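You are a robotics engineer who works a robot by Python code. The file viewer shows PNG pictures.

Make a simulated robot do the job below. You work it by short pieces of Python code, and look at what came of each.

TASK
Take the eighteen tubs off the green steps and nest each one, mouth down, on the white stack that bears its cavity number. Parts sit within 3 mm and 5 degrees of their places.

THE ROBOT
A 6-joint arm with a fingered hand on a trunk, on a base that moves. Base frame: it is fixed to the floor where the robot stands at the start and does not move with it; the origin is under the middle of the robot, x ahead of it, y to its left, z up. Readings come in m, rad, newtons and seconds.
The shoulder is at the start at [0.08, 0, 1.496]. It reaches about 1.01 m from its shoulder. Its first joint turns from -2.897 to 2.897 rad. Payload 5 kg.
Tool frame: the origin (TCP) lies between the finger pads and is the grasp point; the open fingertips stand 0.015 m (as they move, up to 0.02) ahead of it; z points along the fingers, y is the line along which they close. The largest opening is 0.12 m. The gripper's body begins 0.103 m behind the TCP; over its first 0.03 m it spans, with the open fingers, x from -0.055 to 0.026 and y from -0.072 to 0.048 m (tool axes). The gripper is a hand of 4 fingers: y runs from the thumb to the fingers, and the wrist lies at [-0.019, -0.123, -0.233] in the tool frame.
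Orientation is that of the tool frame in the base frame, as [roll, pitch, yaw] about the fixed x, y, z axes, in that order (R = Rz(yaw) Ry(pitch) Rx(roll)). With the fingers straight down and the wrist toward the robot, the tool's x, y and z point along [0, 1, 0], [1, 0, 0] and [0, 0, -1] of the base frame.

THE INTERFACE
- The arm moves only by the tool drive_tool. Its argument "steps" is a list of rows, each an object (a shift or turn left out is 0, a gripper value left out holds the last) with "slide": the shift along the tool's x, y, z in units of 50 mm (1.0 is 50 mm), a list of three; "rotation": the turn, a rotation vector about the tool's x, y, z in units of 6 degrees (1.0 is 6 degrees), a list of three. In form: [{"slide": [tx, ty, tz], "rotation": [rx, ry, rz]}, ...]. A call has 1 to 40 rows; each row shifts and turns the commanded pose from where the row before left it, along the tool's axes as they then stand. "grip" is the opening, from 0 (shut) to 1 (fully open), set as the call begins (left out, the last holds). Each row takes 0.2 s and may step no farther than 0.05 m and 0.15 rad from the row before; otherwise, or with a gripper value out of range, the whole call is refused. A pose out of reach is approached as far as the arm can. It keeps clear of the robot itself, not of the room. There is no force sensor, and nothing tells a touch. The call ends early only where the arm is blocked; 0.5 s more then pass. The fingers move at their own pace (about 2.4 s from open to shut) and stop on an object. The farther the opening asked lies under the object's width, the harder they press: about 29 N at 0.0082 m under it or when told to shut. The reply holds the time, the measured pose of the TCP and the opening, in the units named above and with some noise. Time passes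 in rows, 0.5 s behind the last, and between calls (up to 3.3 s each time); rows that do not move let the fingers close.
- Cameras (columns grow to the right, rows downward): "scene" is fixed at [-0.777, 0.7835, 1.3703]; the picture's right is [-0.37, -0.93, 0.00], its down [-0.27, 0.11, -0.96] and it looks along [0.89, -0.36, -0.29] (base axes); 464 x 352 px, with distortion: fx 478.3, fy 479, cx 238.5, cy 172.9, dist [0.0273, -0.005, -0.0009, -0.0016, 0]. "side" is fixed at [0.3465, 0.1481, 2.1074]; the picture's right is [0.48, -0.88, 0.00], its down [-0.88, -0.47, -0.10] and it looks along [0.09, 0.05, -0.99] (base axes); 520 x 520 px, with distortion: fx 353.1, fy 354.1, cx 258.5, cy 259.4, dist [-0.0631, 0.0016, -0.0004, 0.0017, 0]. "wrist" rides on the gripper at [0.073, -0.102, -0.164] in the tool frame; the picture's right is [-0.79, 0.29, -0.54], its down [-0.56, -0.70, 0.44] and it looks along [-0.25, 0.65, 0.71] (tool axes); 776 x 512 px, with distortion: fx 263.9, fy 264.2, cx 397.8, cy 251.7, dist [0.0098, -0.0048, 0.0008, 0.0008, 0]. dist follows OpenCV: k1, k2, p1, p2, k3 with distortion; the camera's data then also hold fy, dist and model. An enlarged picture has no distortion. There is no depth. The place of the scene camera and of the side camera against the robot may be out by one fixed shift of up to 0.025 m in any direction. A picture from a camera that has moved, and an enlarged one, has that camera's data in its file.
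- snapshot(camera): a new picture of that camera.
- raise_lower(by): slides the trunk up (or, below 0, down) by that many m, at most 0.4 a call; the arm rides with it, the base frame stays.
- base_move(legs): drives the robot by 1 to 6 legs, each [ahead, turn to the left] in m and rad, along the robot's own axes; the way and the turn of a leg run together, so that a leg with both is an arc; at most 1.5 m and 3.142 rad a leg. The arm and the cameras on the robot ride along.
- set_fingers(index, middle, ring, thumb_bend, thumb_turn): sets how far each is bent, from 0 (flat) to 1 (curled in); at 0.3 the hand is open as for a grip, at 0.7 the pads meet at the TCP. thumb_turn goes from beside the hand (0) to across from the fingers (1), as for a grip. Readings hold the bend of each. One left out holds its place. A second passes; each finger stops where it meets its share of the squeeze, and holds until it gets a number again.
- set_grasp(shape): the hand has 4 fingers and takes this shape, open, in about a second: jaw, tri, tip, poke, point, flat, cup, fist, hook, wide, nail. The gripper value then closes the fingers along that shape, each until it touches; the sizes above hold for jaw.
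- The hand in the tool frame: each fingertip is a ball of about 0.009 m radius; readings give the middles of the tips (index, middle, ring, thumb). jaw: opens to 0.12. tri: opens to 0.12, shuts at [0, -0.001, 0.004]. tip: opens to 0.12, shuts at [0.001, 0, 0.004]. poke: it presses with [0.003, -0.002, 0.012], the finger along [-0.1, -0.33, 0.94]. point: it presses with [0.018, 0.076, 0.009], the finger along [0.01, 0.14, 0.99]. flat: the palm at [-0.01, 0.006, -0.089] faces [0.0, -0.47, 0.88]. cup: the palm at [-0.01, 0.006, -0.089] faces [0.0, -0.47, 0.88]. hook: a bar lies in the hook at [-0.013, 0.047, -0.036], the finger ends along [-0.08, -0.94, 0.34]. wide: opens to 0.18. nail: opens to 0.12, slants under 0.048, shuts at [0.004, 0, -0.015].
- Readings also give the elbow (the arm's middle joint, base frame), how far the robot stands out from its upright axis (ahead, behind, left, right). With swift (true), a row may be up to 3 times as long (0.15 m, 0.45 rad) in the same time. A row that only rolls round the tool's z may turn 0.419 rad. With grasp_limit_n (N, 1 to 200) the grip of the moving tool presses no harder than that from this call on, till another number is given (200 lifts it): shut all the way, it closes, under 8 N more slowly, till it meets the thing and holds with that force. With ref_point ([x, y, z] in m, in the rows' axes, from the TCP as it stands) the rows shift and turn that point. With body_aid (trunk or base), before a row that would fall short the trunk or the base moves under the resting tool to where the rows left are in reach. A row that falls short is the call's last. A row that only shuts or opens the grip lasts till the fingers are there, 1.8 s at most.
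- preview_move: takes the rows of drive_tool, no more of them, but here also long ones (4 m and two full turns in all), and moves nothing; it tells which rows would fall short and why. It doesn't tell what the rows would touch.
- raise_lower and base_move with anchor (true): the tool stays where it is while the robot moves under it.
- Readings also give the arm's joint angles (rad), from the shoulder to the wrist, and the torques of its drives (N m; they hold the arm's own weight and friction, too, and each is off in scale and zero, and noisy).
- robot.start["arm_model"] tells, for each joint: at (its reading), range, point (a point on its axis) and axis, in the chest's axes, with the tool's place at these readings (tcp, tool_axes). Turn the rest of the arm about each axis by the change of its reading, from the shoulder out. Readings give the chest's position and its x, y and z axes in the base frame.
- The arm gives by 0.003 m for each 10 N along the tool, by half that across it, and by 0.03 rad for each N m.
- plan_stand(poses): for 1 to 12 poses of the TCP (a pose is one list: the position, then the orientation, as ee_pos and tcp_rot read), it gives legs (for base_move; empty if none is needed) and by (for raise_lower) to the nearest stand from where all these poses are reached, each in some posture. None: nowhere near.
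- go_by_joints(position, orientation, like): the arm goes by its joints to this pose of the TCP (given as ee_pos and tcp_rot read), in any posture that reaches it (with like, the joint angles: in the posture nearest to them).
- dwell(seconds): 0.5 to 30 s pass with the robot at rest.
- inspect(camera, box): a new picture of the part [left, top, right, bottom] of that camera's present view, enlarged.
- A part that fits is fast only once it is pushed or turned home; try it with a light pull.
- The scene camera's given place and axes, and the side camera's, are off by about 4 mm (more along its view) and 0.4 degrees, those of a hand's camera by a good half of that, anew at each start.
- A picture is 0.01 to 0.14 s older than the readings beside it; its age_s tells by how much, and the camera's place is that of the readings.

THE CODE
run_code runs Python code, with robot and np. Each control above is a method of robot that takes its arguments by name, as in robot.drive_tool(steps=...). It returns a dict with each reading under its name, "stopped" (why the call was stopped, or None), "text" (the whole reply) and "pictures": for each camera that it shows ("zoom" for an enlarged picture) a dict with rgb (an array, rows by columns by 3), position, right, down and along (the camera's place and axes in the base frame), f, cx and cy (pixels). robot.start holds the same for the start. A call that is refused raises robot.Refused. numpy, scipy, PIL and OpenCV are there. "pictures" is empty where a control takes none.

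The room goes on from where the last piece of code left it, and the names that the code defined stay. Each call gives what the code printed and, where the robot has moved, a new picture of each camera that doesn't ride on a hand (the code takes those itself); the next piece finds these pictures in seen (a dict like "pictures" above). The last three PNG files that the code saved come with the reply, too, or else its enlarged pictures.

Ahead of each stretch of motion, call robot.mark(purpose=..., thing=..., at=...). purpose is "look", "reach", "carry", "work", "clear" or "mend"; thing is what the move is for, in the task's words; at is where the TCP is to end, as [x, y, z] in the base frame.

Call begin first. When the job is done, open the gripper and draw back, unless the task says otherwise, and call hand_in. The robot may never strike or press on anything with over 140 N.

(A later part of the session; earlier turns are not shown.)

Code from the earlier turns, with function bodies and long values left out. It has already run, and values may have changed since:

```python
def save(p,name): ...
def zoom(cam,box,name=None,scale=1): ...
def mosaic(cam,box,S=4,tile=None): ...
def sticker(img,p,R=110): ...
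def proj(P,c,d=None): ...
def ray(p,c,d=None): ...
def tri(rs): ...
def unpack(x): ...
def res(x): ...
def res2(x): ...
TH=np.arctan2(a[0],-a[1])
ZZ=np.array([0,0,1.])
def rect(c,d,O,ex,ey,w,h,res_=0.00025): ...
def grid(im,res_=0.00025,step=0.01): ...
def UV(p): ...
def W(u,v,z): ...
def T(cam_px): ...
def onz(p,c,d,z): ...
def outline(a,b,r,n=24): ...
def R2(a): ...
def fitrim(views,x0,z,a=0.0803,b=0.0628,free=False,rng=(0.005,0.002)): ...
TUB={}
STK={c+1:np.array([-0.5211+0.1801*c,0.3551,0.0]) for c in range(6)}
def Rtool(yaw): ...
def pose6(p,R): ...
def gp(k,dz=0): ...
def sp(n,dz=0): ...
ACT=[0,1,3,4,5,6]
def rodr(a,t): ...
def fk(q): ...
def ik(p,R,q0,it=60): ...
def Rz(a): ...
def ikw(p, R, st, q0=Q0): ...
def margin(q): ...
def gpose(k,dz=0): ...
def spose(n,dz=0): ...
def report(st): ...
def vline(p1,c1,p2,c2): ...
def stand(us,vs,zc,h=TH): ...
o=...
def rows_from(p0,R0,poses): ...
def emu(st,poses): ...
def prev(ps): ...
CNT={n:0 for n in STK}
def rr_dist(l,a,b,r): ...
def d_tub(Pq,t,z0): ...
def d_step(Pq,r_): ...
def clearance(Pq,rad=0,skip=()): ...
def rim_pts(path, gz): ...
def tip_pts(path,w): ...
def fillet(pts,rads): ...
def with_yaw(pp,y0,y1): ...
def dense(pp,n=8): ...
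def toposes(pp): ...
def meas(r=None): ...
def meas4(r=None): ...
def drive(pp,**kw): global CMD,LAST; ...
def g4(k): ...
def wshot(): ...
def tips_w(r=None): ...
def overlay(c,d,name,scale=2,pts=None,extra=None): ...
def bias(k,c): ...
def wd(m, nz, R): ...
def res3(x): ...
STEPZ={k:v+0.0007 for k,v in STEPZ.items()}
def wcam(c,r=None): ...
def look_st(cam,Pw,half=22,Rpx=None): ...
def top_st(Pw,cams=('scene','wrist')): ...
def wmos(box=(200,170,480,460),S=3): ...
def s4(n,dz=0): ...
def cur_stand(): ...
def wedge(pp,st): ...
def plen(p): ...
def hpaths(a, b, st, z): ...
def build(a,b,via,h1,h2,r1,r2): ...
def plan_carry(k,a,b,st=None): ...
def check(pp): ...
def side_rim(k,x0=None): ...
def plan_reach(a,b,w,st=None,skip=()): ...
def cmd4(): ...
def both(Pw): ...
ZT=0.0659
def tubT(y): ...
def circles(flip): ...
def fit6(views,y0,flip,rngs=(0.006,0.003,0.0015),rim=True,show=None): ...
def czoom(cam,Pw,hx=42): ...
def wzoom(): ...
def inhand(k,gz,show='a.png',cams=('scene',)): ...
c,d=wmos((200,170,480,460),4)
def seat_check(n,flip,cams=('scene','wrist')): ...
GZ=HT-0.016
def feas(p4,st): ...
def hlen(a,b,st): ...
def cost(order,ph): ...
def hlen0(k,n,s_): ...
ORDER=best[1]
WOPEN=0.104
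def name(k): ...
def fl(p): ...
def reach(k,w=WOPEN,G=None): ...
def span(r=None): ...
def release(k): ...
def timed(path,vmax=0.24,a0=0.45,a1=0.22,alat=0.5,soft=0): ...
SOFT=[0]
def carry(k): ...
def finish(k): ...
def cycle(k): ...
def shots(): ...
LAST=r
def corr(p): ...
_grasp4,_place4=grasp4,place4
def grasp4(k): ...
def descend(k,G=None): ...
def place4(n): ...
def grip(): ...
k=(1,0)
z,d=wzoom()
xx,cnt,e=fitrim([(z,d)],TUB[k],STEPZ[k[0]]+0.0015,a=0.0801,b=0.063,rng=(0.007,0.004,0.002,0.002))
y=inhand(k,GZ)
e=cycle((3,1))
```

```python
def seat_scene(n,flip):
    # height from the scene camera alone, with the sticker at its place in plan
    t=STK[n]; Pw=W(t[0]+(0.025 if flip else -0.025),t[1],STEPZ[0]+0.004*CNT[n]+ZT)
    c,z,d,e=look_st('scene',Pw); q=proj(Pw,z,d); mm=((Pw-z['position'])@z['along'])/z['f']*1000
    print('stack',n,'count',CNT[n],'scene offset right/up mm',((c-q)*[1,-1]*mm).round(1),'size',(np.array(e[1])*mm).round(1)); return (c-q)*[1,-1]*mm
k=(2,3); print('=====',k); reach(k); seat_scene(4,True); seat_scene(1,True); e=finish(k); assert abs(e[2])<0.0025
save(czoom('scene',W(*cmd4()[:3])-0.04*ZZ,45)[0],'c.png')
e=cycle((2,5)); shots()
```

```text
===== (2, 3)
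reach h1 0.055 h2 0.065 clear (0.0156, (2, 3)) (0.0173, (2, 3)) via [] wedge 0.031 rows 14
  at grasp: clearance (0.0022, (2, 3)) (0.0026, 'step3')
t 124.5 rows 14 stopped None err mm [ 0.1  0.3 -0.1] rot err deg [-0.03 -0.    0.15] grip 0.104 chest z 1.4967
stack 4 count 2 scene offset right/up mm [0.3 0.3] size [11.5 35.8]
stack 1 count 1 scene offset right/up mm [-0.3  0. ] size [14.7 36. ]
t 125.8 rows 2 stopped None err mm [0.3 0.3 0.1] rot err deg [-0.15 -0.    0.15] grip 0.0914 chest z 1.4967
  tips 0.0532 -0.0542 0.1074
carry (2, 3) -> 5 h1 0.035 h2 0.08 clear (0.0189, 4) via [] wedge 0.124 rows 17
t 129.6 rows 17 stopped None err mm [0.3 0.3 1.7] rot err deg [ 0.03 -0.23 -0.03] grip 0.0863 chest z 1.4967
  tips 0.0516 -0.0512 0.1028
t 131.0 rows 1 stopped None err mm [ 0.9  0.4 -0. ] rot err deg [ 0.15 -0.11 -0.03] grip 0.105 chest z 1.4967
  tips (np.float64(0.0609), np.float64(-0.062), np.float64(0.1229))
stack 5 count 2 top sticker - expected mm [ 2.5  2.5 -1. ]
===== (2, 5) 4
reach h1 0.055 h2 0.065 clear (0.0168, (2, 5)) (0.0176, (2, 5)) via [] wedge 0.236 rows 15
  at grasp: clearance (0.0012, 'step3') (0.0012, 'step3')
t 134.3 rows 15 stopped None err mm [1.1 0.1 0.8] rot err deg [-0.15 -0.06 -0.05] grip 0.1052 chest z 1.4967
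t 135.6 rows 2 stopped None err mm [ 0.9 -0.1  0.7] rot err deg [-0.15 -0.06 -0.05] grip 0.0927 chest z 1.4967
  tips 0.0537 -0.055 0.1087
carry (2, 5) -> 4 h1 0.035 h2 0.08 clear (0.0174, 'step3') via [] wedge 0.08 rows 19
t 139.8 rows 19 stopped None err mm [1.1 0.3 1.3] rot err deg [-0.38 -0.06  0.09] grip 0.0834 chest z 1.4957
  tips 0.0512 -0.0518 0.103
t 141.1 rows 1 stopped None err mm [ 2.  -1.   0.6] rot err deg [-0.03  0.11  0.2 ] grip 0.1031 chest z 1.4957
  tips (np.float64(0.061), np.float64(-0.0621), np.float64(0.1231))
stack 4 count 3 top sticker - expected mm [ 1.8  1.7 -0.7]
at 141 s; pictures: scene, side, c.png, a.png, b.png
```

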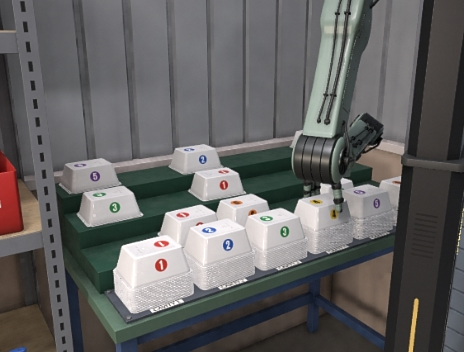

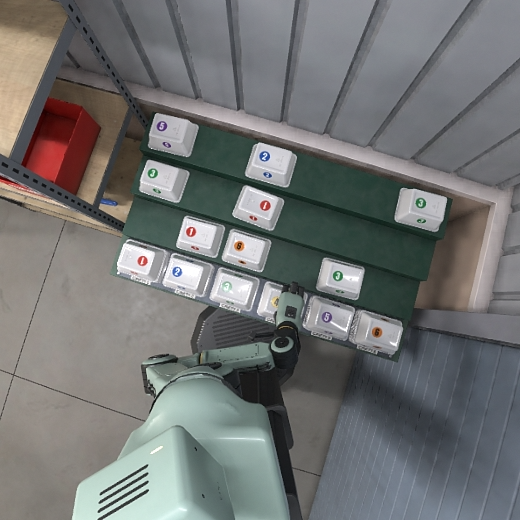

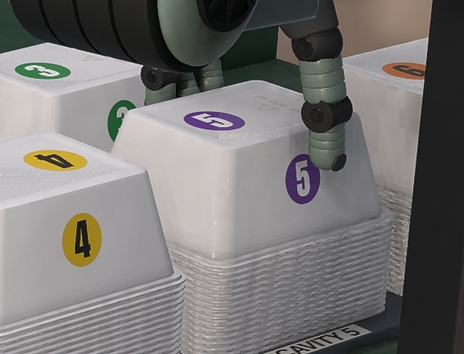

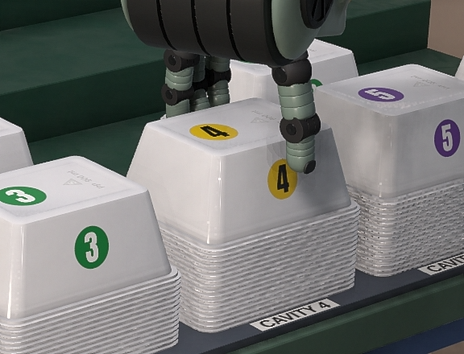

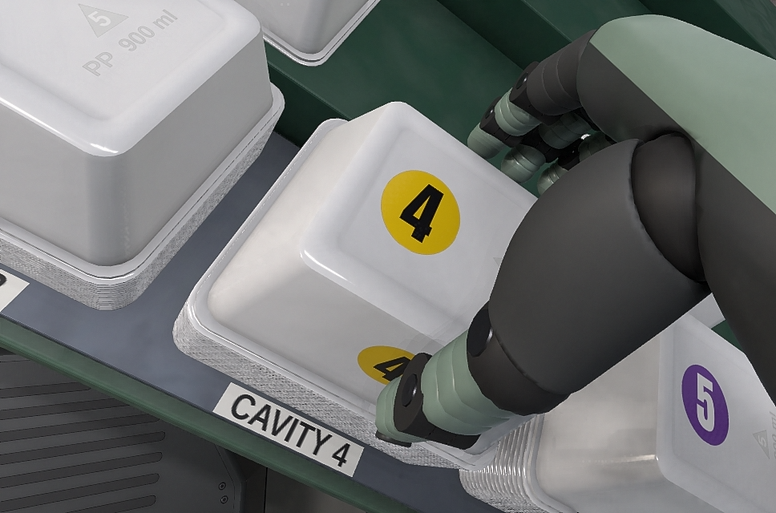

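```python
k=(2,2); print('=====',k)
G=grasp4(k)+[0,-0.0006,0.002,0]
reach(k,w=0.102,G=G); seat_scene(4,False); seat_scene(5,False)
_p4=place4
def place4(n): return _p4(n)+[0,0,0.002,0]
try: e=finish(k)
finally: place4=_p4
save(czoom('scene',W(*cmd4()[:3])-0.04*ZZ,55)[0],'c.png')
k=(3,0); print('=====',k); reach(k); o=seat_scene(1,True); assert abs(o[1])<1.5
shots()
```

```text
===== (2, 2)
reach h1 0.045 h2 0.055 clear (0.0113, (2, 2)) (0.016, (2, 2)) via [[0.02, 0.54]] wedge 0.031 rows 16
  at grasp: clearance (0.0009, (2, 2)) (0.0014, 'step3')
t 144.6 rows 16 stopped None err mm [ 0.3 -0.2  0.3] rot err deg [ 0.21 -0.12 -0.31] grip 0.1012 chest z 1.4957
stack 4 count 3 scene offset right/up mm [0.2 0.1] size [11.6 35.7]
stack 5 count 2 scene offset right/up mm [0.3 0. ] size [10.8 36.4]
t 145.9 rows 2 stopped None err mm [ 0.4 -0.6 -0. ] rot err deg [ 0.21 -0.23 -0.31] grip 0.0913 chest z 1.495
  tips 0.051 -0.0572 0.1082
Traceback (most recent call last):
  File "code43", line 7, in <module>
    try: e=finish(k)
           ~~~~~~^^^
  File "code36", line 24, in finish
    carry(k); release(k)
    ~~~~~^^^
  File "code36", line 15, in carry
    try: pp=plan_carry(k,cmd4(),place4(n))
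            ~~~~~~~~~~^^^^^^^^^^^^^^^^^^^^
  File "code21", line 47, in plan_carry
    L,p,h1,h2,c2=best
    ^^^^^^^^^^^^
TypeError: cannot unpack non-iterable NoneType object
at 146 s; pictures: scene, side, 369_zoom.png, 370_zoom.png
```

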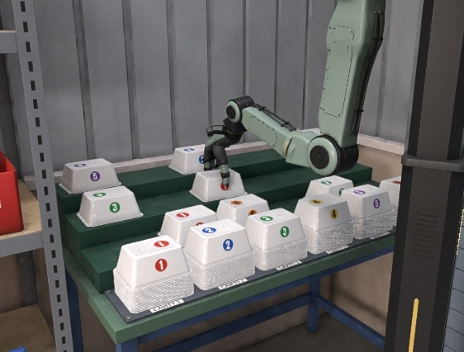

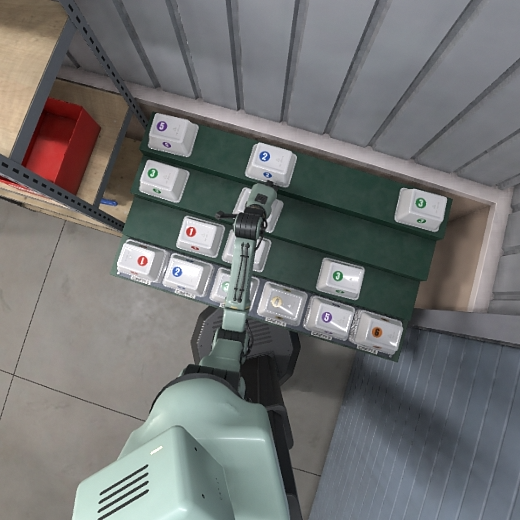

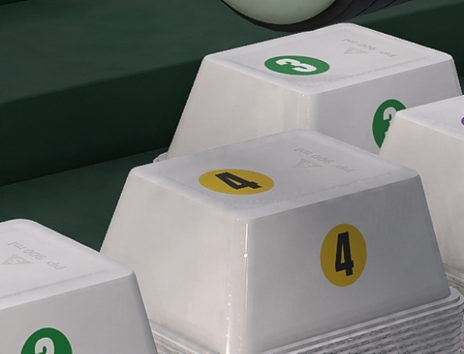

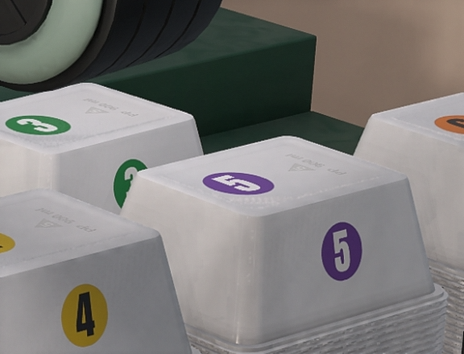

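```python
def d_step(Pq,r_):
    a=0.283+0.15*r_-Pq[:,1]; b=Pq[:,2]-STEPZ[r_]
    return np.hypot(np.maximum(a,0),np.maximum(b,0))+np.minimum(np.maximum(a,b),0)
k=(2,2); a=cmd4(); b=place4(1)+[0,0.001,0.002,0]; st=cur_stand()
via=hpaths(a,b,st,0.97); print(via)
A=a[:3]+[0,-0.008,0.075]; B=np.r_[b[:2],s4(1)[2]+0.097]
p=fillet([a[:3],A]+[np.r_[v,(A[2]+B[2])/2] for v in via]+[B,b[:3]],[(0.04,0.05)]+[0.3]*len(via)+[(0.05,0.035)])
SOFT[0]=0.014; pp=with_yaw(timed(p),a[3],b[3]); SOFT[0]=0
q=dense(pp); q1=q[(np.linalg.norm(q[:,:2]-b[:2],axis=1)>0.005)&(q[:,2]-a[2]>0.012)]
print(clearance(rim_pts(q1,GZ+0.002)-[0,0.003,0],skip=(k,)),clearance(rim_pts(q1,GZ+0.002)-[0,0.003,0],skip=(k,'step3','step2')),wedge(pp,st),len(pp))
print(check(pp[1:]))
```

```text
[]
(0.0097, 'step3') (0.016, (3, 2)) 0.06132704995178612 22
True
at 146 s; pictures: scene, side
```

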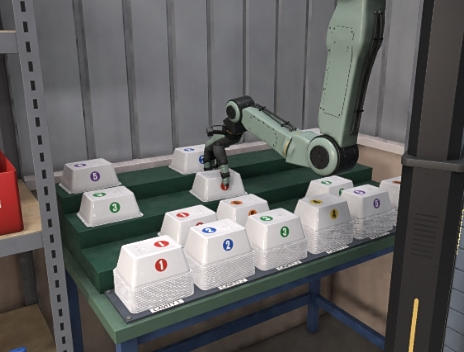

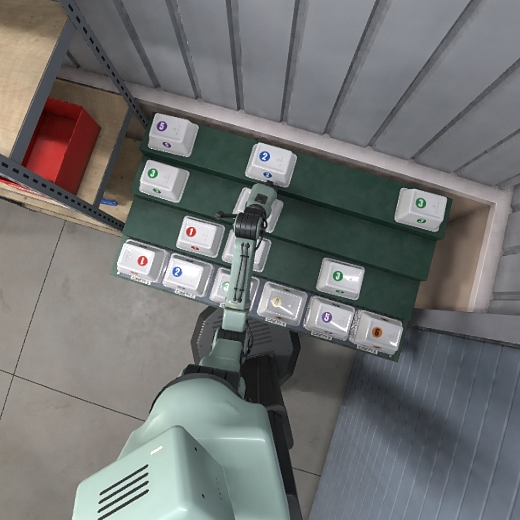

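```python
robot.mark(purpose='carry',thing='tub 1 to the cavity 1 stack',at=fl(W(*b[:3])))
r=drive(pp[1:]); print(*span()); assert r['stopped'] is None and 0.078<r['grip_width']<0.097
release(k)
save(czoom('scene',W(*cmd4()[:3])-0.04*ZZ,55)[0],'c.png')
k=(3,0); print('=====',k); reach(k); o=seat_scene(1,True); assert abs(o[1])<1.5
z,d=wzoom(); xx,cnt,e=fitrim([(z,d)],TUB[k],STEPZ[k[0]]+0.0015,a=0.0801,b=0.063,rng=(0.007,0.004,0.002,0.002)); print('wrist says',((xx[:2]-TUB[k][:2])*1000).round(1),cnt)
shots()
```

```text
t 150.6 rows 21 stopped None err mm [-0.6  0.9 -1. ] rot err deg [ 0.03 -0.17 -0.03] grip 0.0835 chest z 1.4964
0.0506 -0.0527 0.1033
t 152.0 rows 1 stopped None err mm [ 1.1 -2.  -3.1] rot err deg [ 0.03 -0.17 -0.03] grip 0.1038 chest z 1.4957
  tips (np.float64(0.0611), np.float64(-0.0629), np.float64(0.124))
===== (3, 0)
reach h1 0.045 h2 0.075 clear (0.0152, 1) (0.0162, (3, 0)) via [] wedge 0.175 rows 18
  at grasp: clearance (0.0025, (3, 0)) (0.035, 'step3')
t 155.8 rows 18 stopped None err mm [ 0.8 -2.2 -1.3] rot err deg [ 0.03 -0.46 -0.11] grip 0.1032 chest z 1.4957
stack 1 count 2 scene offset right/up mm [-0.5  0. ] size [14.7 35.8]
wrist says [ 1.3 -0.6] [1, 1, 16, 0]
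at 156 s; pictures: scene, side, c.png, a.png, b.png
```

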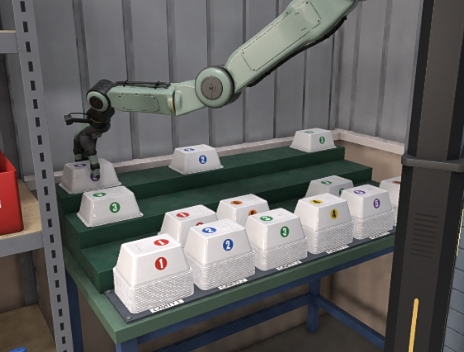

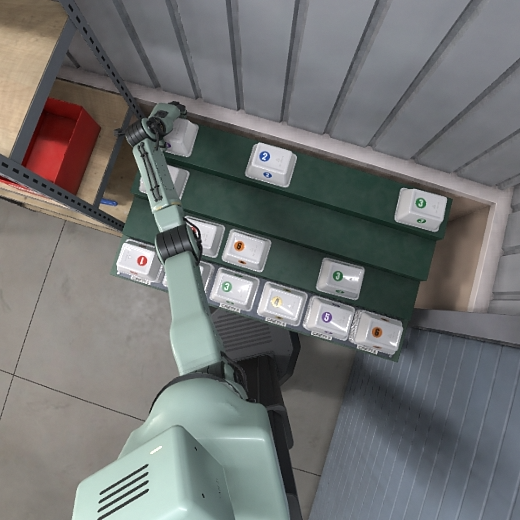

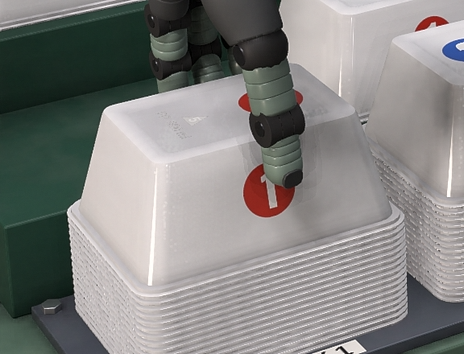

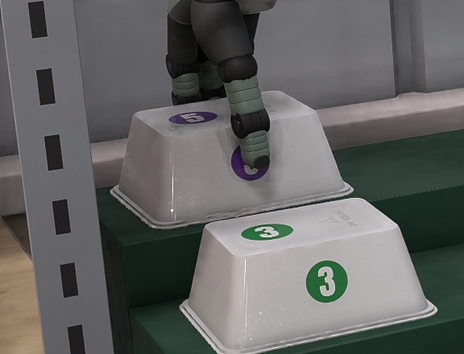

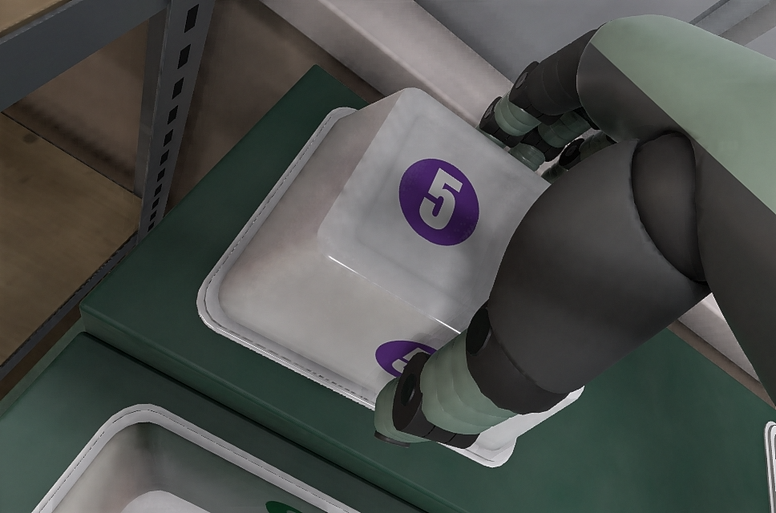

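```python
e=finish(k); assert abs(e[2])<0.0025
save(czoom('scene',W(*cmd4()[:3])-0.04*ZZ,45)[0],'c.png')
k=(1,4); G=grasp4(k); H=G.copy(); H[2]=0.96; a=cmd4()
pp=with_yaw(timed(fillet([a[:3],np.r_[a[:2],0.96],H[:3]],[(0.035,0.06)])),a[3],H[3])
x_,y_,h_=LAST['robot x, y, heading']; hf=TH-0.52
for t in np.linspace(h_,hf,4):
    st=[x_,y_,t,1.4965]; q,e,pts=ikw(W(*H[:3]),Rtool(H[3]),st); print(q[ACT].round(2),round(e,4),UV(pts[2]).round(2),round(wedge(H[None],st),3))
for kk,n,s_ in ORDER[11:]:
    q,e,_=ikw(W(*grasp4(kk)[:3]),Rtool(grasp4(kk)[3]),st); q2,e2,_=ikw(W(*s4(n,0.1)[:3]),Rtool(0),st)
    print(kk,n,q[[0,3,5]].round(2),round(e,4),round(wedge(grasp4(kk)[None],st),3),'|',q2[[0,3,5]].round(2),round(e2,4),round(wedge(s4(n)[None],st),3))
```

```text
t 157.1 rows 2 stopped None err mm [ 1.  -2.4 -1.2] rot err deg [ 0.03 -0.46 -0.11] grip 0.0871 chest z 1.4957
  tips 0.0513 -0.0559 0.1072
carry (3, 0) -> 5 h1 0.055 h2 0.08 clear (0.0133, (3, 2)) via [[-0.1, 0.58]] wedge 0.03 rows 28
t 163.2 rows 28 stopped None err mm [1.4 1.3 1.5] rot err deg [-0.09 -0.06 -0.26] grip 0.0823 chest z 1.4952
  tips 0.0507 -0.0536 0.1043
t 164.6 rows 1 stopped None err mm [ 0.9 -1.3  1.1] rot err deg [-0.03 -0.11 -0.14] grip 0.1025 chest z 1.4952
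  tips (np.float64(0.0609), np.float64(-0.0631), np.float64(0.124))
stack 5 count 3 top sticker - expected mm [ 1.3  0.8 -0.3]
[ 1.48  0.07  1.92  0.53 -1.59 -0.88] 0.0 [-0.04  0.2   1.09] 0.194
[ 1.11  0.    1.99  0.52 -1.59 -0.86] 0.0 [-0.04  0.19  1.09] 0.168
[ 0.72 -0.05  2.04  0.51 -1.58 -0.82] 0.0 [-0.03  0.18  1.09] 0.101
[ 0.31 -0.08  2.08  0.48 -1.55 -0.77] 0.0 [-0.01  0.16  1.09] 0.072
(1, 4) 3 [ 0.31  1.86 -1.31] 0.0 0.056 | [-1.55  2.48 -1.54] 0.0 0.069
(3, 2) 2 [-0.74  1.46 -1.24] 0.0 0.302 | [-1.85  2.18 -1.83] 0.0 0.224
(1, 1) 1 [-1.45  1.75 -1.33] 0.0 0.165 | [-1.94  1.67 -1.8 ] 0.0 0.38
(2, 0) 3 [-1.43  0.96 -1.21] 0.0 0.408 | [-1.55  2.48 -1.54] 0.0 0.069
(1, 2) 6 [-1.03  2.02 -1.15] 0.0 0.04 | [ 0.88  1.87 -1.84] 0.0 0.188
(3, 5) 3 [ 0.16  0.61 -1.03] 0.0 0.42 | [-1.55  2.48 -1.54] 0.0 0.069
at 165 s; pictures: scene, side, c.png
```

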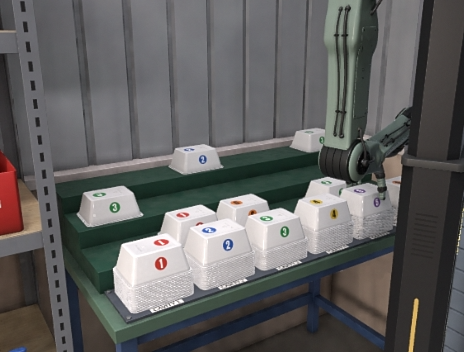

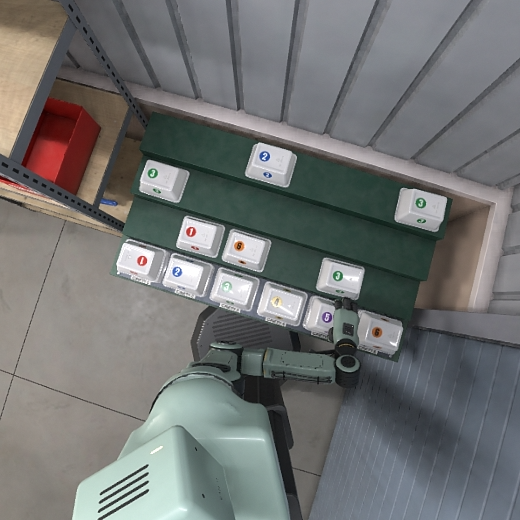

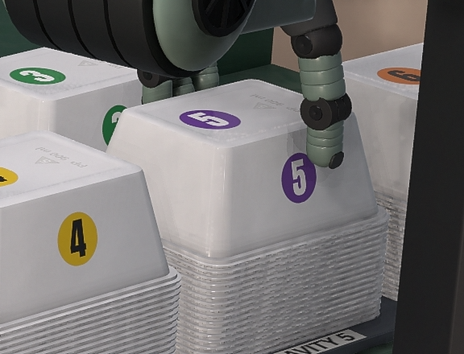

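```python
print(clearance(tip_pts(dense(pp)[12:],WOPEN),0.01)); assert check(pp[1:])
robot.mark(purpose='reach',thing=name(k),at=fl(W(*G[:3])))
r=drive(pp[1:])
r=robot.base_move(legs=[[0.0,float(hf-h_)]],anchor=True); LAST=r
print(r['stopped'],r['time_s'],r['robot x, y, heading'],r['joint angles']); print(meas4(),H)
z,d=wzoom(); xx,cnt,e=fitrim([(z,d)],TUB[k],STEPZ[k[0]]+0.0015,a=0.0801,b=0.063,rng=(0.007,0.004,0.002,0.002)); print('wrist says',((xx[:2]-TUB[k][:2])*1000).round(1),cnt)
save(z,'a.png')
seat_scene(5,False); seat_scene(4,False); seat_scene(6,False); seat_scene(2,False)
```

```text
(0.0099, 5)
t 167.0 rows 10 stopped None err mm [ 1.6 -0.4 -0.7] rot err deg [ 0.09 -0.23  0.15] grip 0.1023 chest z 1.4951
None 175.9 [0.0793, 0.0775, -0.306] [0.311, -0.08, 0.0, 2.084, 0.473, -1.553, -0.766]
[0.19640359 0.50788783 0.9609     0.04892264] [0.20099658 0.50604874 0.96       0.03750374]
wrist says [1.  0.7] [24, 1, 24, 1]
stack 5 count 3 scene offset right/up mm [2.  0.1] size [ 4.5 13.5]
stack 4 count 3 scene offset right/up mm [0.3 0.1] size [11.6 35.7]
Traceback (most recent call last):
  File "code47", line 9, in <module>
    seat_scene(5,False); seat_scene(4,False); seat_scene(6,False); seat_scene(2,False)
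                                              ~~~~~~~~~~^^^^^^^^^
  File "code42", line 5, in seat_scene
    c,z,d,e=look_st('scene',Pw); q=proj(Pw,z,d); mm=((Pw-z['position'])@z['along'])/z['f']*1000
            ~~~~~~~^^^^^^^^^^^^
  File "code19", line 20, in look_st
    c,e,_=sticker(np.asarray(z['rgb']),q,int(0.033/dist*z['f']))
          ~~~~~~~^^^^^^^^^^^^^^^^^^^^^^^^^^^^^^^^^^^^^^^^^^^^^^^
  File "code4", line 21, in sticker
    hull=cv2.convexHull(pts); f=np.zeros(mm.shape,np.uint8); cv2.fillConvexPoly(f,hull,1)
                                                             ~~~~~~~~~~~~~~~~~~^^^^^^^^^^
cv2.error: OpenCV(4.12.0) /io/opencv/modules/imgproc/src/drawing.cpp:2404: error: (-215:Assertion failed) points.checkVector(2, CV_32S) >= 0 in function 'fillConvexPoly'
at 176 s; pictures: scene, side, a.png
```

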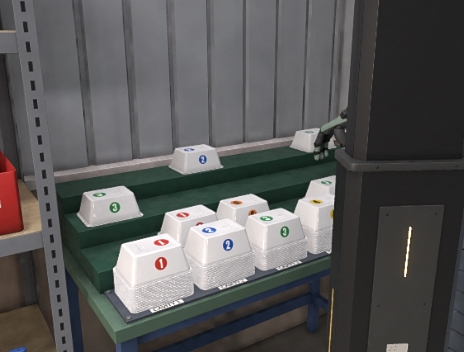

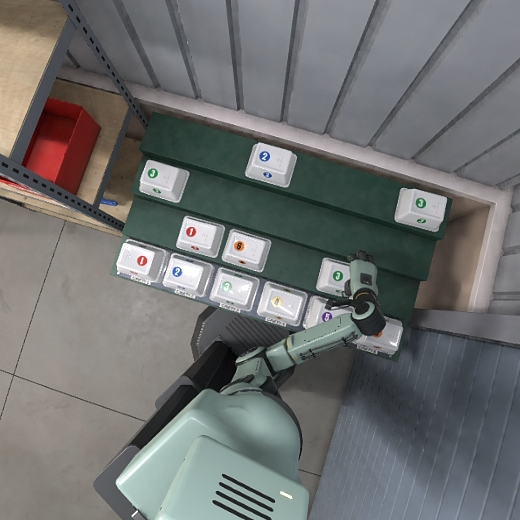

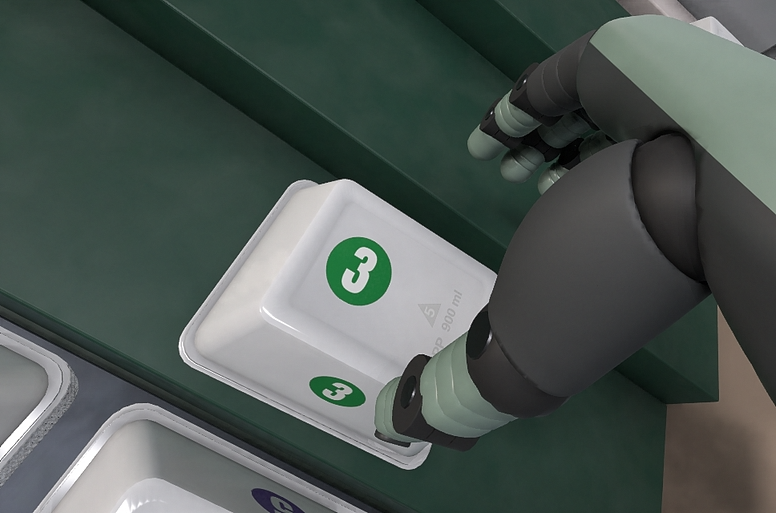

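```python
CMD=meas()
k=(1,4); descend(k)
save(wzoom()[0],'a.png')
```

```text
t 177.5 rows 7 stopped None err mm [-0.2 -0.3 -0.9] rot err deg [ 0.21  0.17 -0.2 ] grip 0.1023 chest z 1.4951
at 178 s; pictures: scene, side, a.png
```

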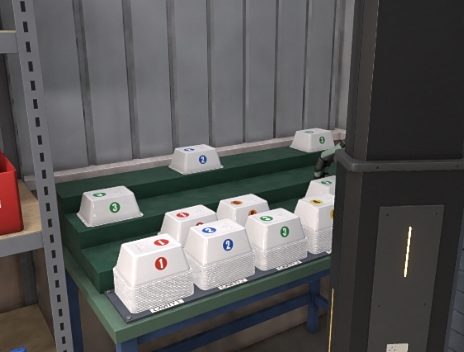

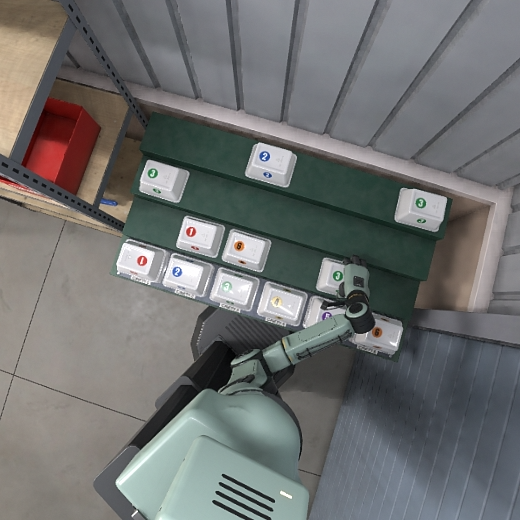

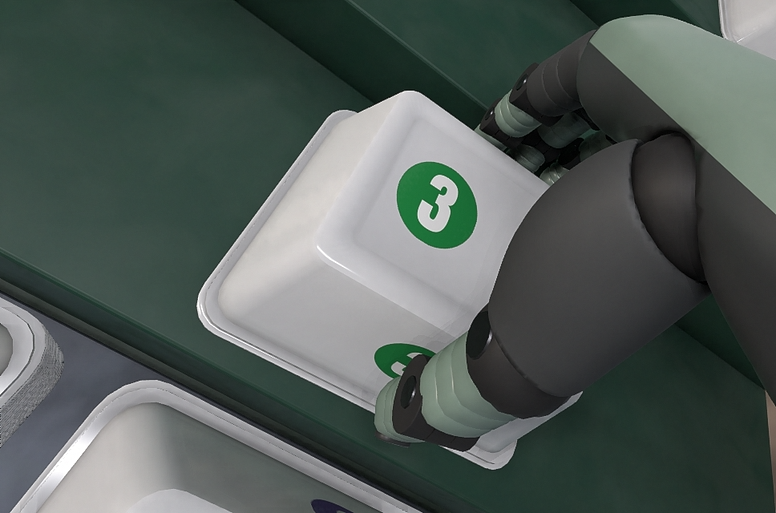

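```python
e=finish(k); assert e is None or abs(e[2])<0.0025
save(czoom('scene',W(*cmd4()[:3])-0.04*ZZ,50)[0],'c.png')
e=cycle((3,2)); seat_scene(3,False); shots()
```

```text
t 178.8 rows 2 stopped None err mm [-0.1 -0.4 -0.4] rot err deg [ 0.21  0.11 -0.14] grip 0.0879 chest z 1.4951
  tips 0.0539 -0.0537 0.1076
carry (1, 4) -> 3 h1 0.075 h2 0.08 clear (0.0142, (1, 2)) via [[-0.22, 0.62]] wedge 0.02 rows 27
t 184.6 rows 27 stopped None err mm [-1.1  0.7  0.5] rot err deg [ 0.09  0.11 -0.14] grip 0.0857 chest z 1.4951
  tips 0.053 -0.0517 0.1046
t 186.1 rows 1 stopped None err mm [-0.6 -1.3  0.3] rot err deg [ 0.21 -0.   -0.14] grip 0.1036 chest z 1.4951
  tips (np.float64(0.0604), np.float64(-0.0619), np.float64(0.1222))
stack 3 count 1 top sticker - expected mm [ 1.1  1.8 -0.8]
===== (3, 2) 2
reach h1 0.045 h2 0.075 clear (0.0144, 3) (0.0155, (3, 2)) via [[-0.22, 0.46]] wedge 0.058 rows 18
  at grasp: clearance (0.0026, (3, 2)) (0.035, 'step3')
t 190.0 rows 18 stopped None err mm [ 0.2  1.2 -1.7] rot err deg [ 0.09 -0.06  0.15] grip 0.1037 chest z 1.4951
t 191.3 rows 2 stopped None err mm [-0.2  1.5 -0.9] rot err deg [ 0.03 -0.06  0.15] grip 0.0913 chest z 1.4951
  tips 0.0536 -0.0553 0.1088
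carry (3, 2) -> 2 h1 0.035 h2 0.08 clear (0.0218, 2) via [] wedge 0.124 rows 20
t 195.8 rows 20 stopped None err mm [-1.3  1.3  0.9] rot err deg [-0.09 -0.06 -0.14] grip 0.0891 chest z 1.4951
  tips 0.0524 -0.0529 0.1052
t 197.1 rows 1 stopped None err mm [ 0.7 -0.3 -0.1] rot err deg [ 0.03 -0.06 -0.26] grip 0.1054 chest z 1.4951
  tips (np.float64(0.0607), np.float64(-0.062), np.float64(0.1227))
stack 2 count 3 top sticker - expected mm [-0.1 -0.7  0.3]
stack 3 count 1 scene offset right/up mm [-0.2  0.2] size [12.5 35.1]
at 197 s; pictures: scene, side, c.png, a.png, b.png
```

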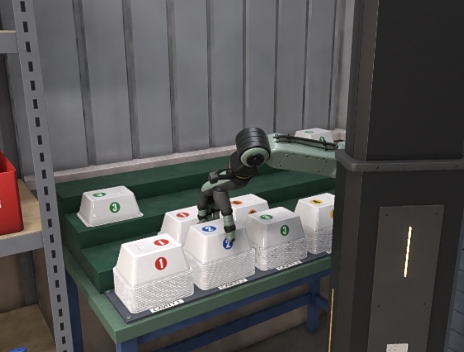

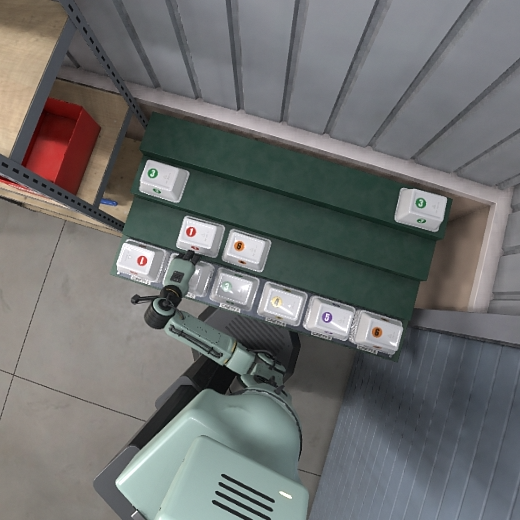

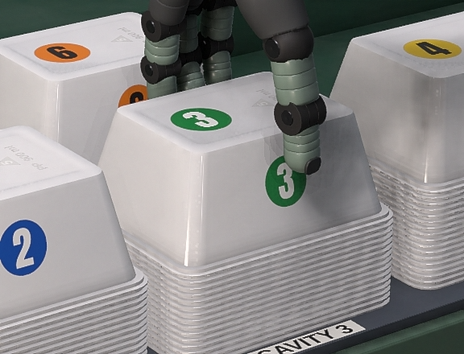

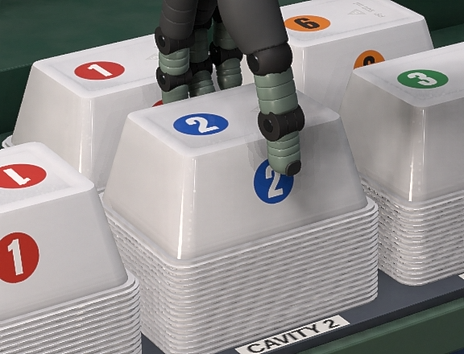

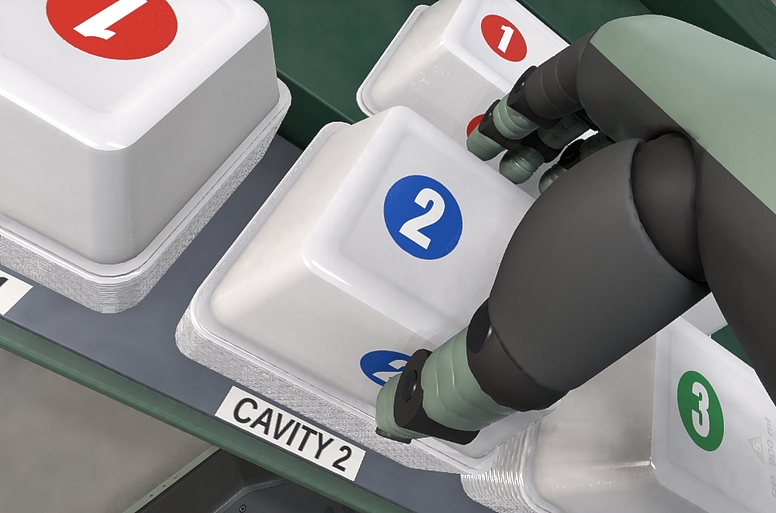

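```python
e=cycle((1,1)); assert e is None or abs(e[2])<0.0025
save(czoom('scene',W(*cmd4()[:3])-0.04*ZZ,55)[0],'c.png')
e=cycle((2,0)); seat_scene(1,False); seat_scene(2,False); shots()
```

```text
===== (1, 1) 1
reach h1 0.045 h2 0.055 clear (0.0095, (1, 1)) (0.0159, 2) via [] wedge 0.161 rows 10
  at grasp: clearance (0.0019, (1, 1)) (0.0064, 'step2')
t 199.4 rows 10 stopped None err mm [-1.5 -0.  -0.8] rot err deg [-0.03 -0.11 -0.11] grip 0.1058 chest z 1.4951
t 200.9 rows 2 stopped None err mm [-1.5 -0.1 -0.4] rot err deg [-0.15  0.   -0.22] grip 0.0927 chest z 1.4951
  tips 0.0532 -0.0557 0.1089
carry (1, 1) -> 1 h1 0.095 h2 0.08 clear (0.0185, 2) via [] wedge 0.161 rows 16
t 204.5 rows 16 stopped None err mm [-0.5  1.4  0.5] rot err deg [-0.09  0.   -0.14] grip 0.083 chest z 1.4951
  tips 0.051 -0.0531 0.1042
t 205.9 rows 1 stopped None err mm [-0.5 -0.2 -0.5] rot err deg [ 0.02 -0.   -0.03] grip 0.1028 chest z 1.4951
  tips (np.float64(0.0603), np.float64(-0.0636), np.float64(0.1239))
stack 1 count 3 top sticker - expected mm [ 0.3 -0.5  0.4]
===== (2, 0) 3
reach h1 0.045 h2 0.065 clear (0.0139, (2, 0)) (0.0152, (2, 0)) via [] wedge 0.319 rows 14
  at grasp: clearance (0.0019, (2, 0)) (0.0072, 'step3')
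t 209.1 rows 14 stopped None err mm [-1.2 -0.4 -0.4] rot err deg [ 0.03 -0.23 -0.3 ] grip 0.1028 chest z 1.4951
t 210.4 rows 2 stopped None err mm [-1.1 -0.6 -0.2] rot err deg [ 0.03 -0.23 -0.3 ] grip 0.0932 chest z 1.4951
  tips 0.0539 -0.0549 0.1088
carry (2, 0) -> 3 h1 0.035 h2 0.08 clear (0.015, 2) via [] wedge 0.066 rows 19
t 214.5 rows 19 stopped None err mm [-0.4  1.5  2.6] rot err deg [-0.15  0.17 -0.2 ] grip 0.0857 chest z 1.4951
  tips 0.051 -0.0518 0.1028
t 215.8 rows 1 stopped None err mm [-1.2 -0.1  0.3] rot err deg [-0.03  0.06 -0.08] grip 0.1054 chest z 1.4951
  tips (np.float64(0.0612), np.float64(-0.0623), np.float64(0.1234))
stack 3 count 2 top sticker - expected mm [ 0.4  0.8 -0.2]
stack 1 count 3 scene offset right/up mm [0.1 0.1] size [14.7 36.3]
stack 2 count 3 scene offset right/up mm [-0.1 -0.1] size [13.8 35.2]
at 216 s; pictures: scene, side, c.png, a.png, b.png
```

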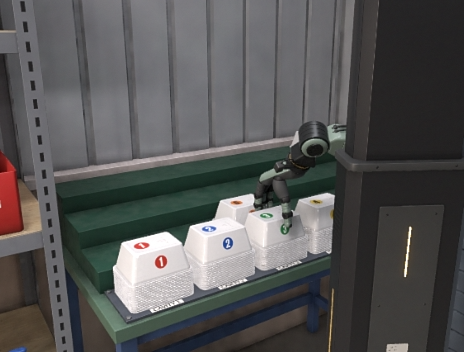

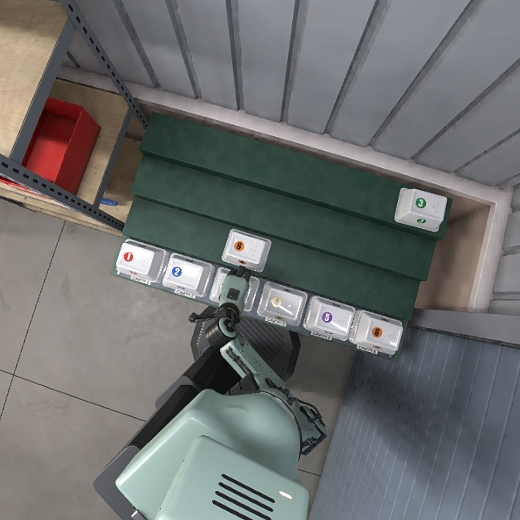

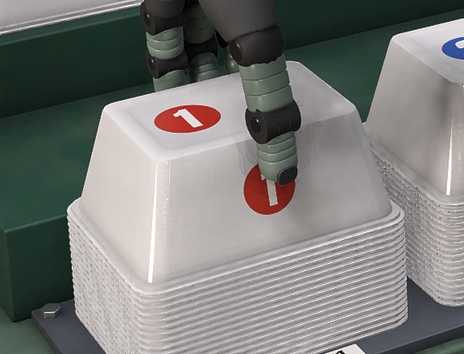

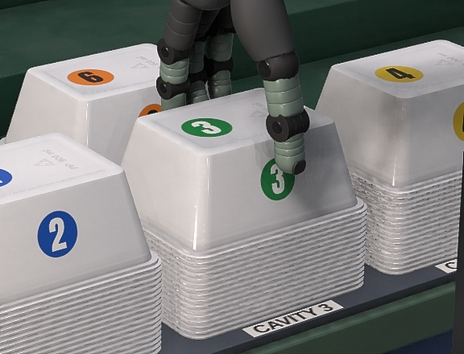

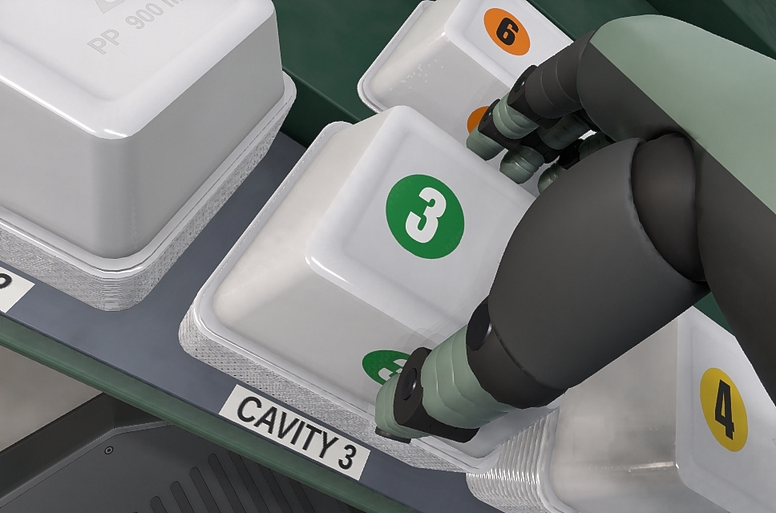

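```python
k=(1,2); print('=====',k); reach(k); grip(); assert 0.098<span()[2]<0.1105
carry(k); release(k)
seat_check(6,False,('wrist','side'))
c,d=wmos((40,150,520,480),3); save(c,'a.png')
save(czoom('side',W(*cmd4()[:3])-0.02*ZZ,44)[0],'b.png')
```

```text
===== (1, 2)
reach h1 0.045 h2 0.055 clear (0.0136, 3) (0.0181, 3) via [[-0.19, 0.46]] wedge 0.033 rows 11
  at grasp: clearance (0.0019, (1, 2)) (0.0074, 'step2')
t 218.5 rows 11 stopped None err mm [ 0.5 -0.8 -0.9] rot err deg [ 0.03 -0.   -0.22] grip 0.1055 chest z 1.4951
t 219.8 rows 2 stopped None err mm [-0.8  0.4 -0.2] rot err deg [ 0.03 -0.   -0.22] grip 0.0956 chest z 1.4951
  tips 0.0519 -0.0602 0.1121
Traceback (most recent call last):
  File "code51", line 2, in <module>
    k=(1,2); print('=====',k); reach(k); grip(); assert 0.098<span()[2]<0.1105
                                                        ^^^^^^^^^^^^^^^^^^^^^^
AssertionError
at 220 s; pictures: scene, side
```

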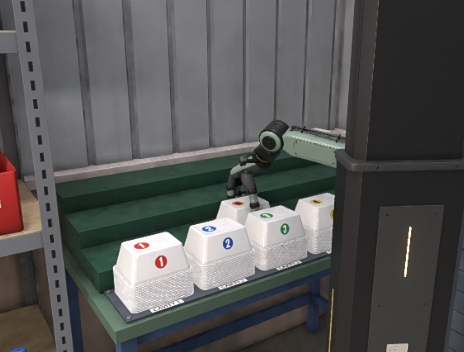

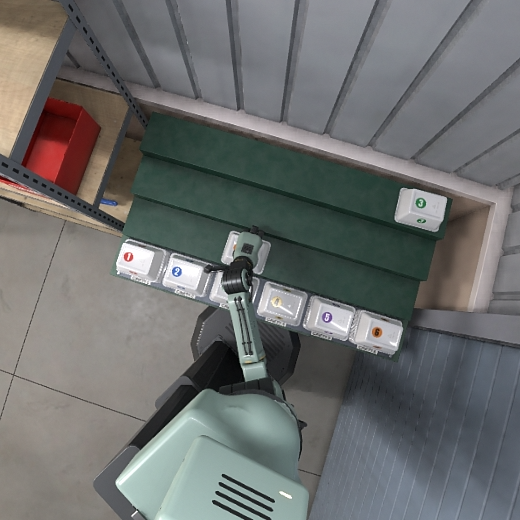

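```python
print(LAST['fingertips'])
z,d=wzoom(); save(z,'a.png')
xx,cnt,e=fitrim([(z,d)],TUB[k],STEPZ[k[0]]+0.0015,a=0.0801,b=0.063,rng=(0.007,0.004,0.002,0.002)); print('wrist says',((xx[:2]-TUB[k][:2])*1000).round(1),np.degrees(xx[2]-TUB[k][2]).round(1),cnt)
r=robot.dwell(seconds=0.5); LAST=r; print(r['time_s'],r['grip_width'],*span(),r['fingertips'])
save(wzoom()[0],'b.png'); save(czoom('scene',W(*cmd4()[:3]),40)[0],'c.png')
```

```text
[[0.0081, 0.0513, 0.0046], [-0.0137, 0.0525, 0.0053], [-0.0366, 0.0501, -0.0004], [-0.0001, -0.0602, 0.0039]]
wrist says [ 1.2 -7.4] -0.4 [24, 1, 24, 0]
220.3 0.0927 0.0504 -0.0579 0.1084 [[0.0087, 0.0498, 0.0049], [-0.0141, 0.0511, 0.0049], [-0.0362, 0.0494, 0.0], [0.0, -0.0579, 0.0043]]
at 220 s; pictures: scene, side, a.png, b.png, c.png
```

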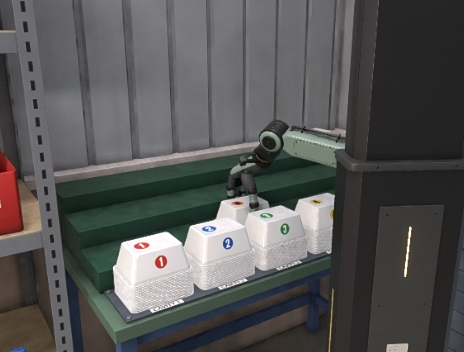

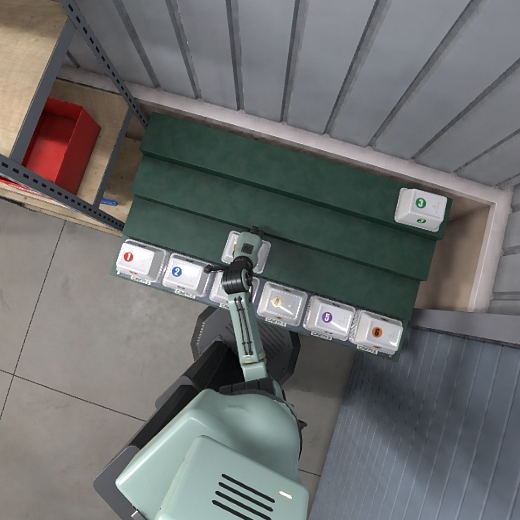

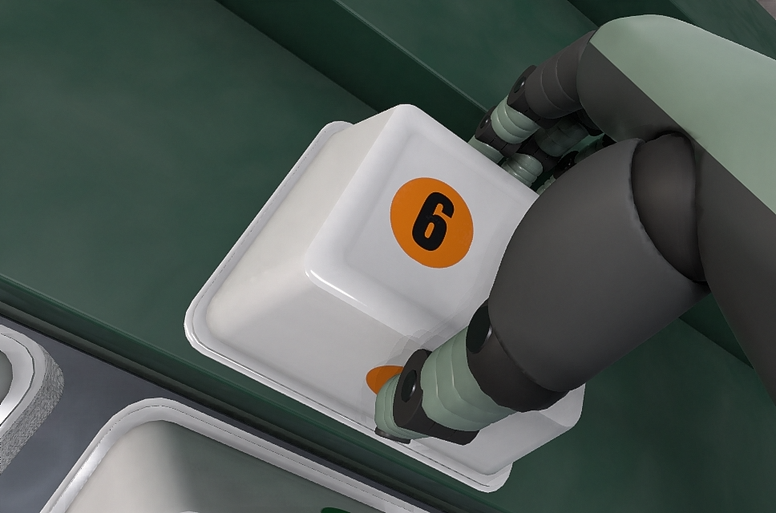

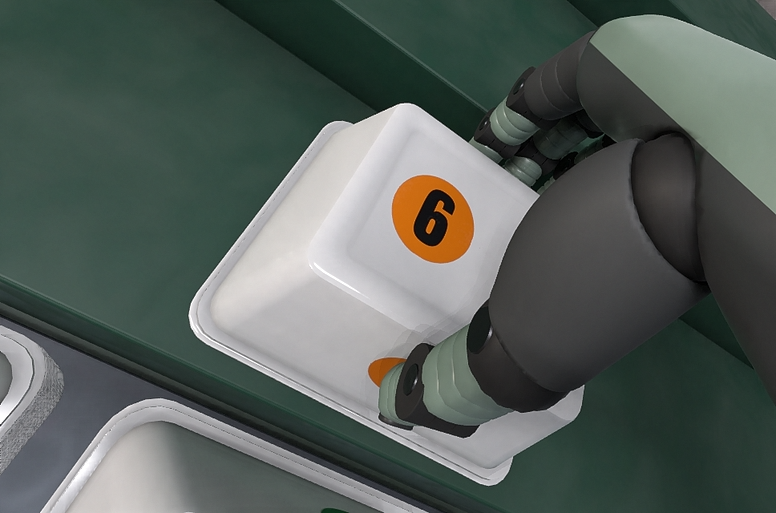

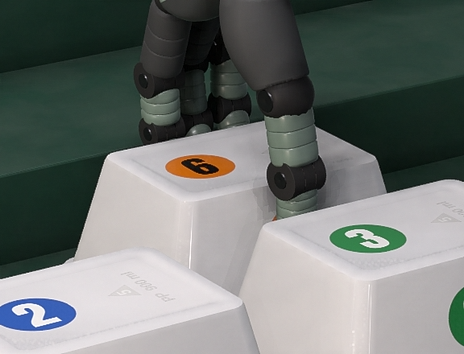

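```python
_p4=place4
def place4(n): return _p4(n)+[0,0.0035,0,0]
try: carry(k)
finally: place4=_p4
release(k)
seat_check(6,False,('wrist','side'))
c,d=wmos((40,150,520,480),3); save(c,'a.png')
save(czoom('side',W(*cmd4()[:3])-0.02*ZZ,44)[0],'b.png')
```

```text
carry (1, 2) -> 6 h1 0.075 h2 0.08 clear (0.0165, 5) via [[-0.01, 0.64]] wedge 0.033 rows 26
t 225.8 rows 26 stopped None err mm [-1.3  1.6  0.1] rot err deg [ 0.03  0.06 -0.2 ] grip 0.0884 chest z 1.4951
  tips 0.0479 -0.0562 0.1041
t 227.3 rows 1 stopped None err mm [-1.3  1.5  0.1] rot err deg [ 0.15  0.06 -0.26] grip 0.1063 chest z 1.4951
  tips (np.float64(0.0609), np.float64(-0.0632), np.float64(0.1241))
stack 6 count 3 top sticker - expected mm [ 0.3 -0.   2.4]
at 227 s; pictures: scene, side, a.png, b.png
```

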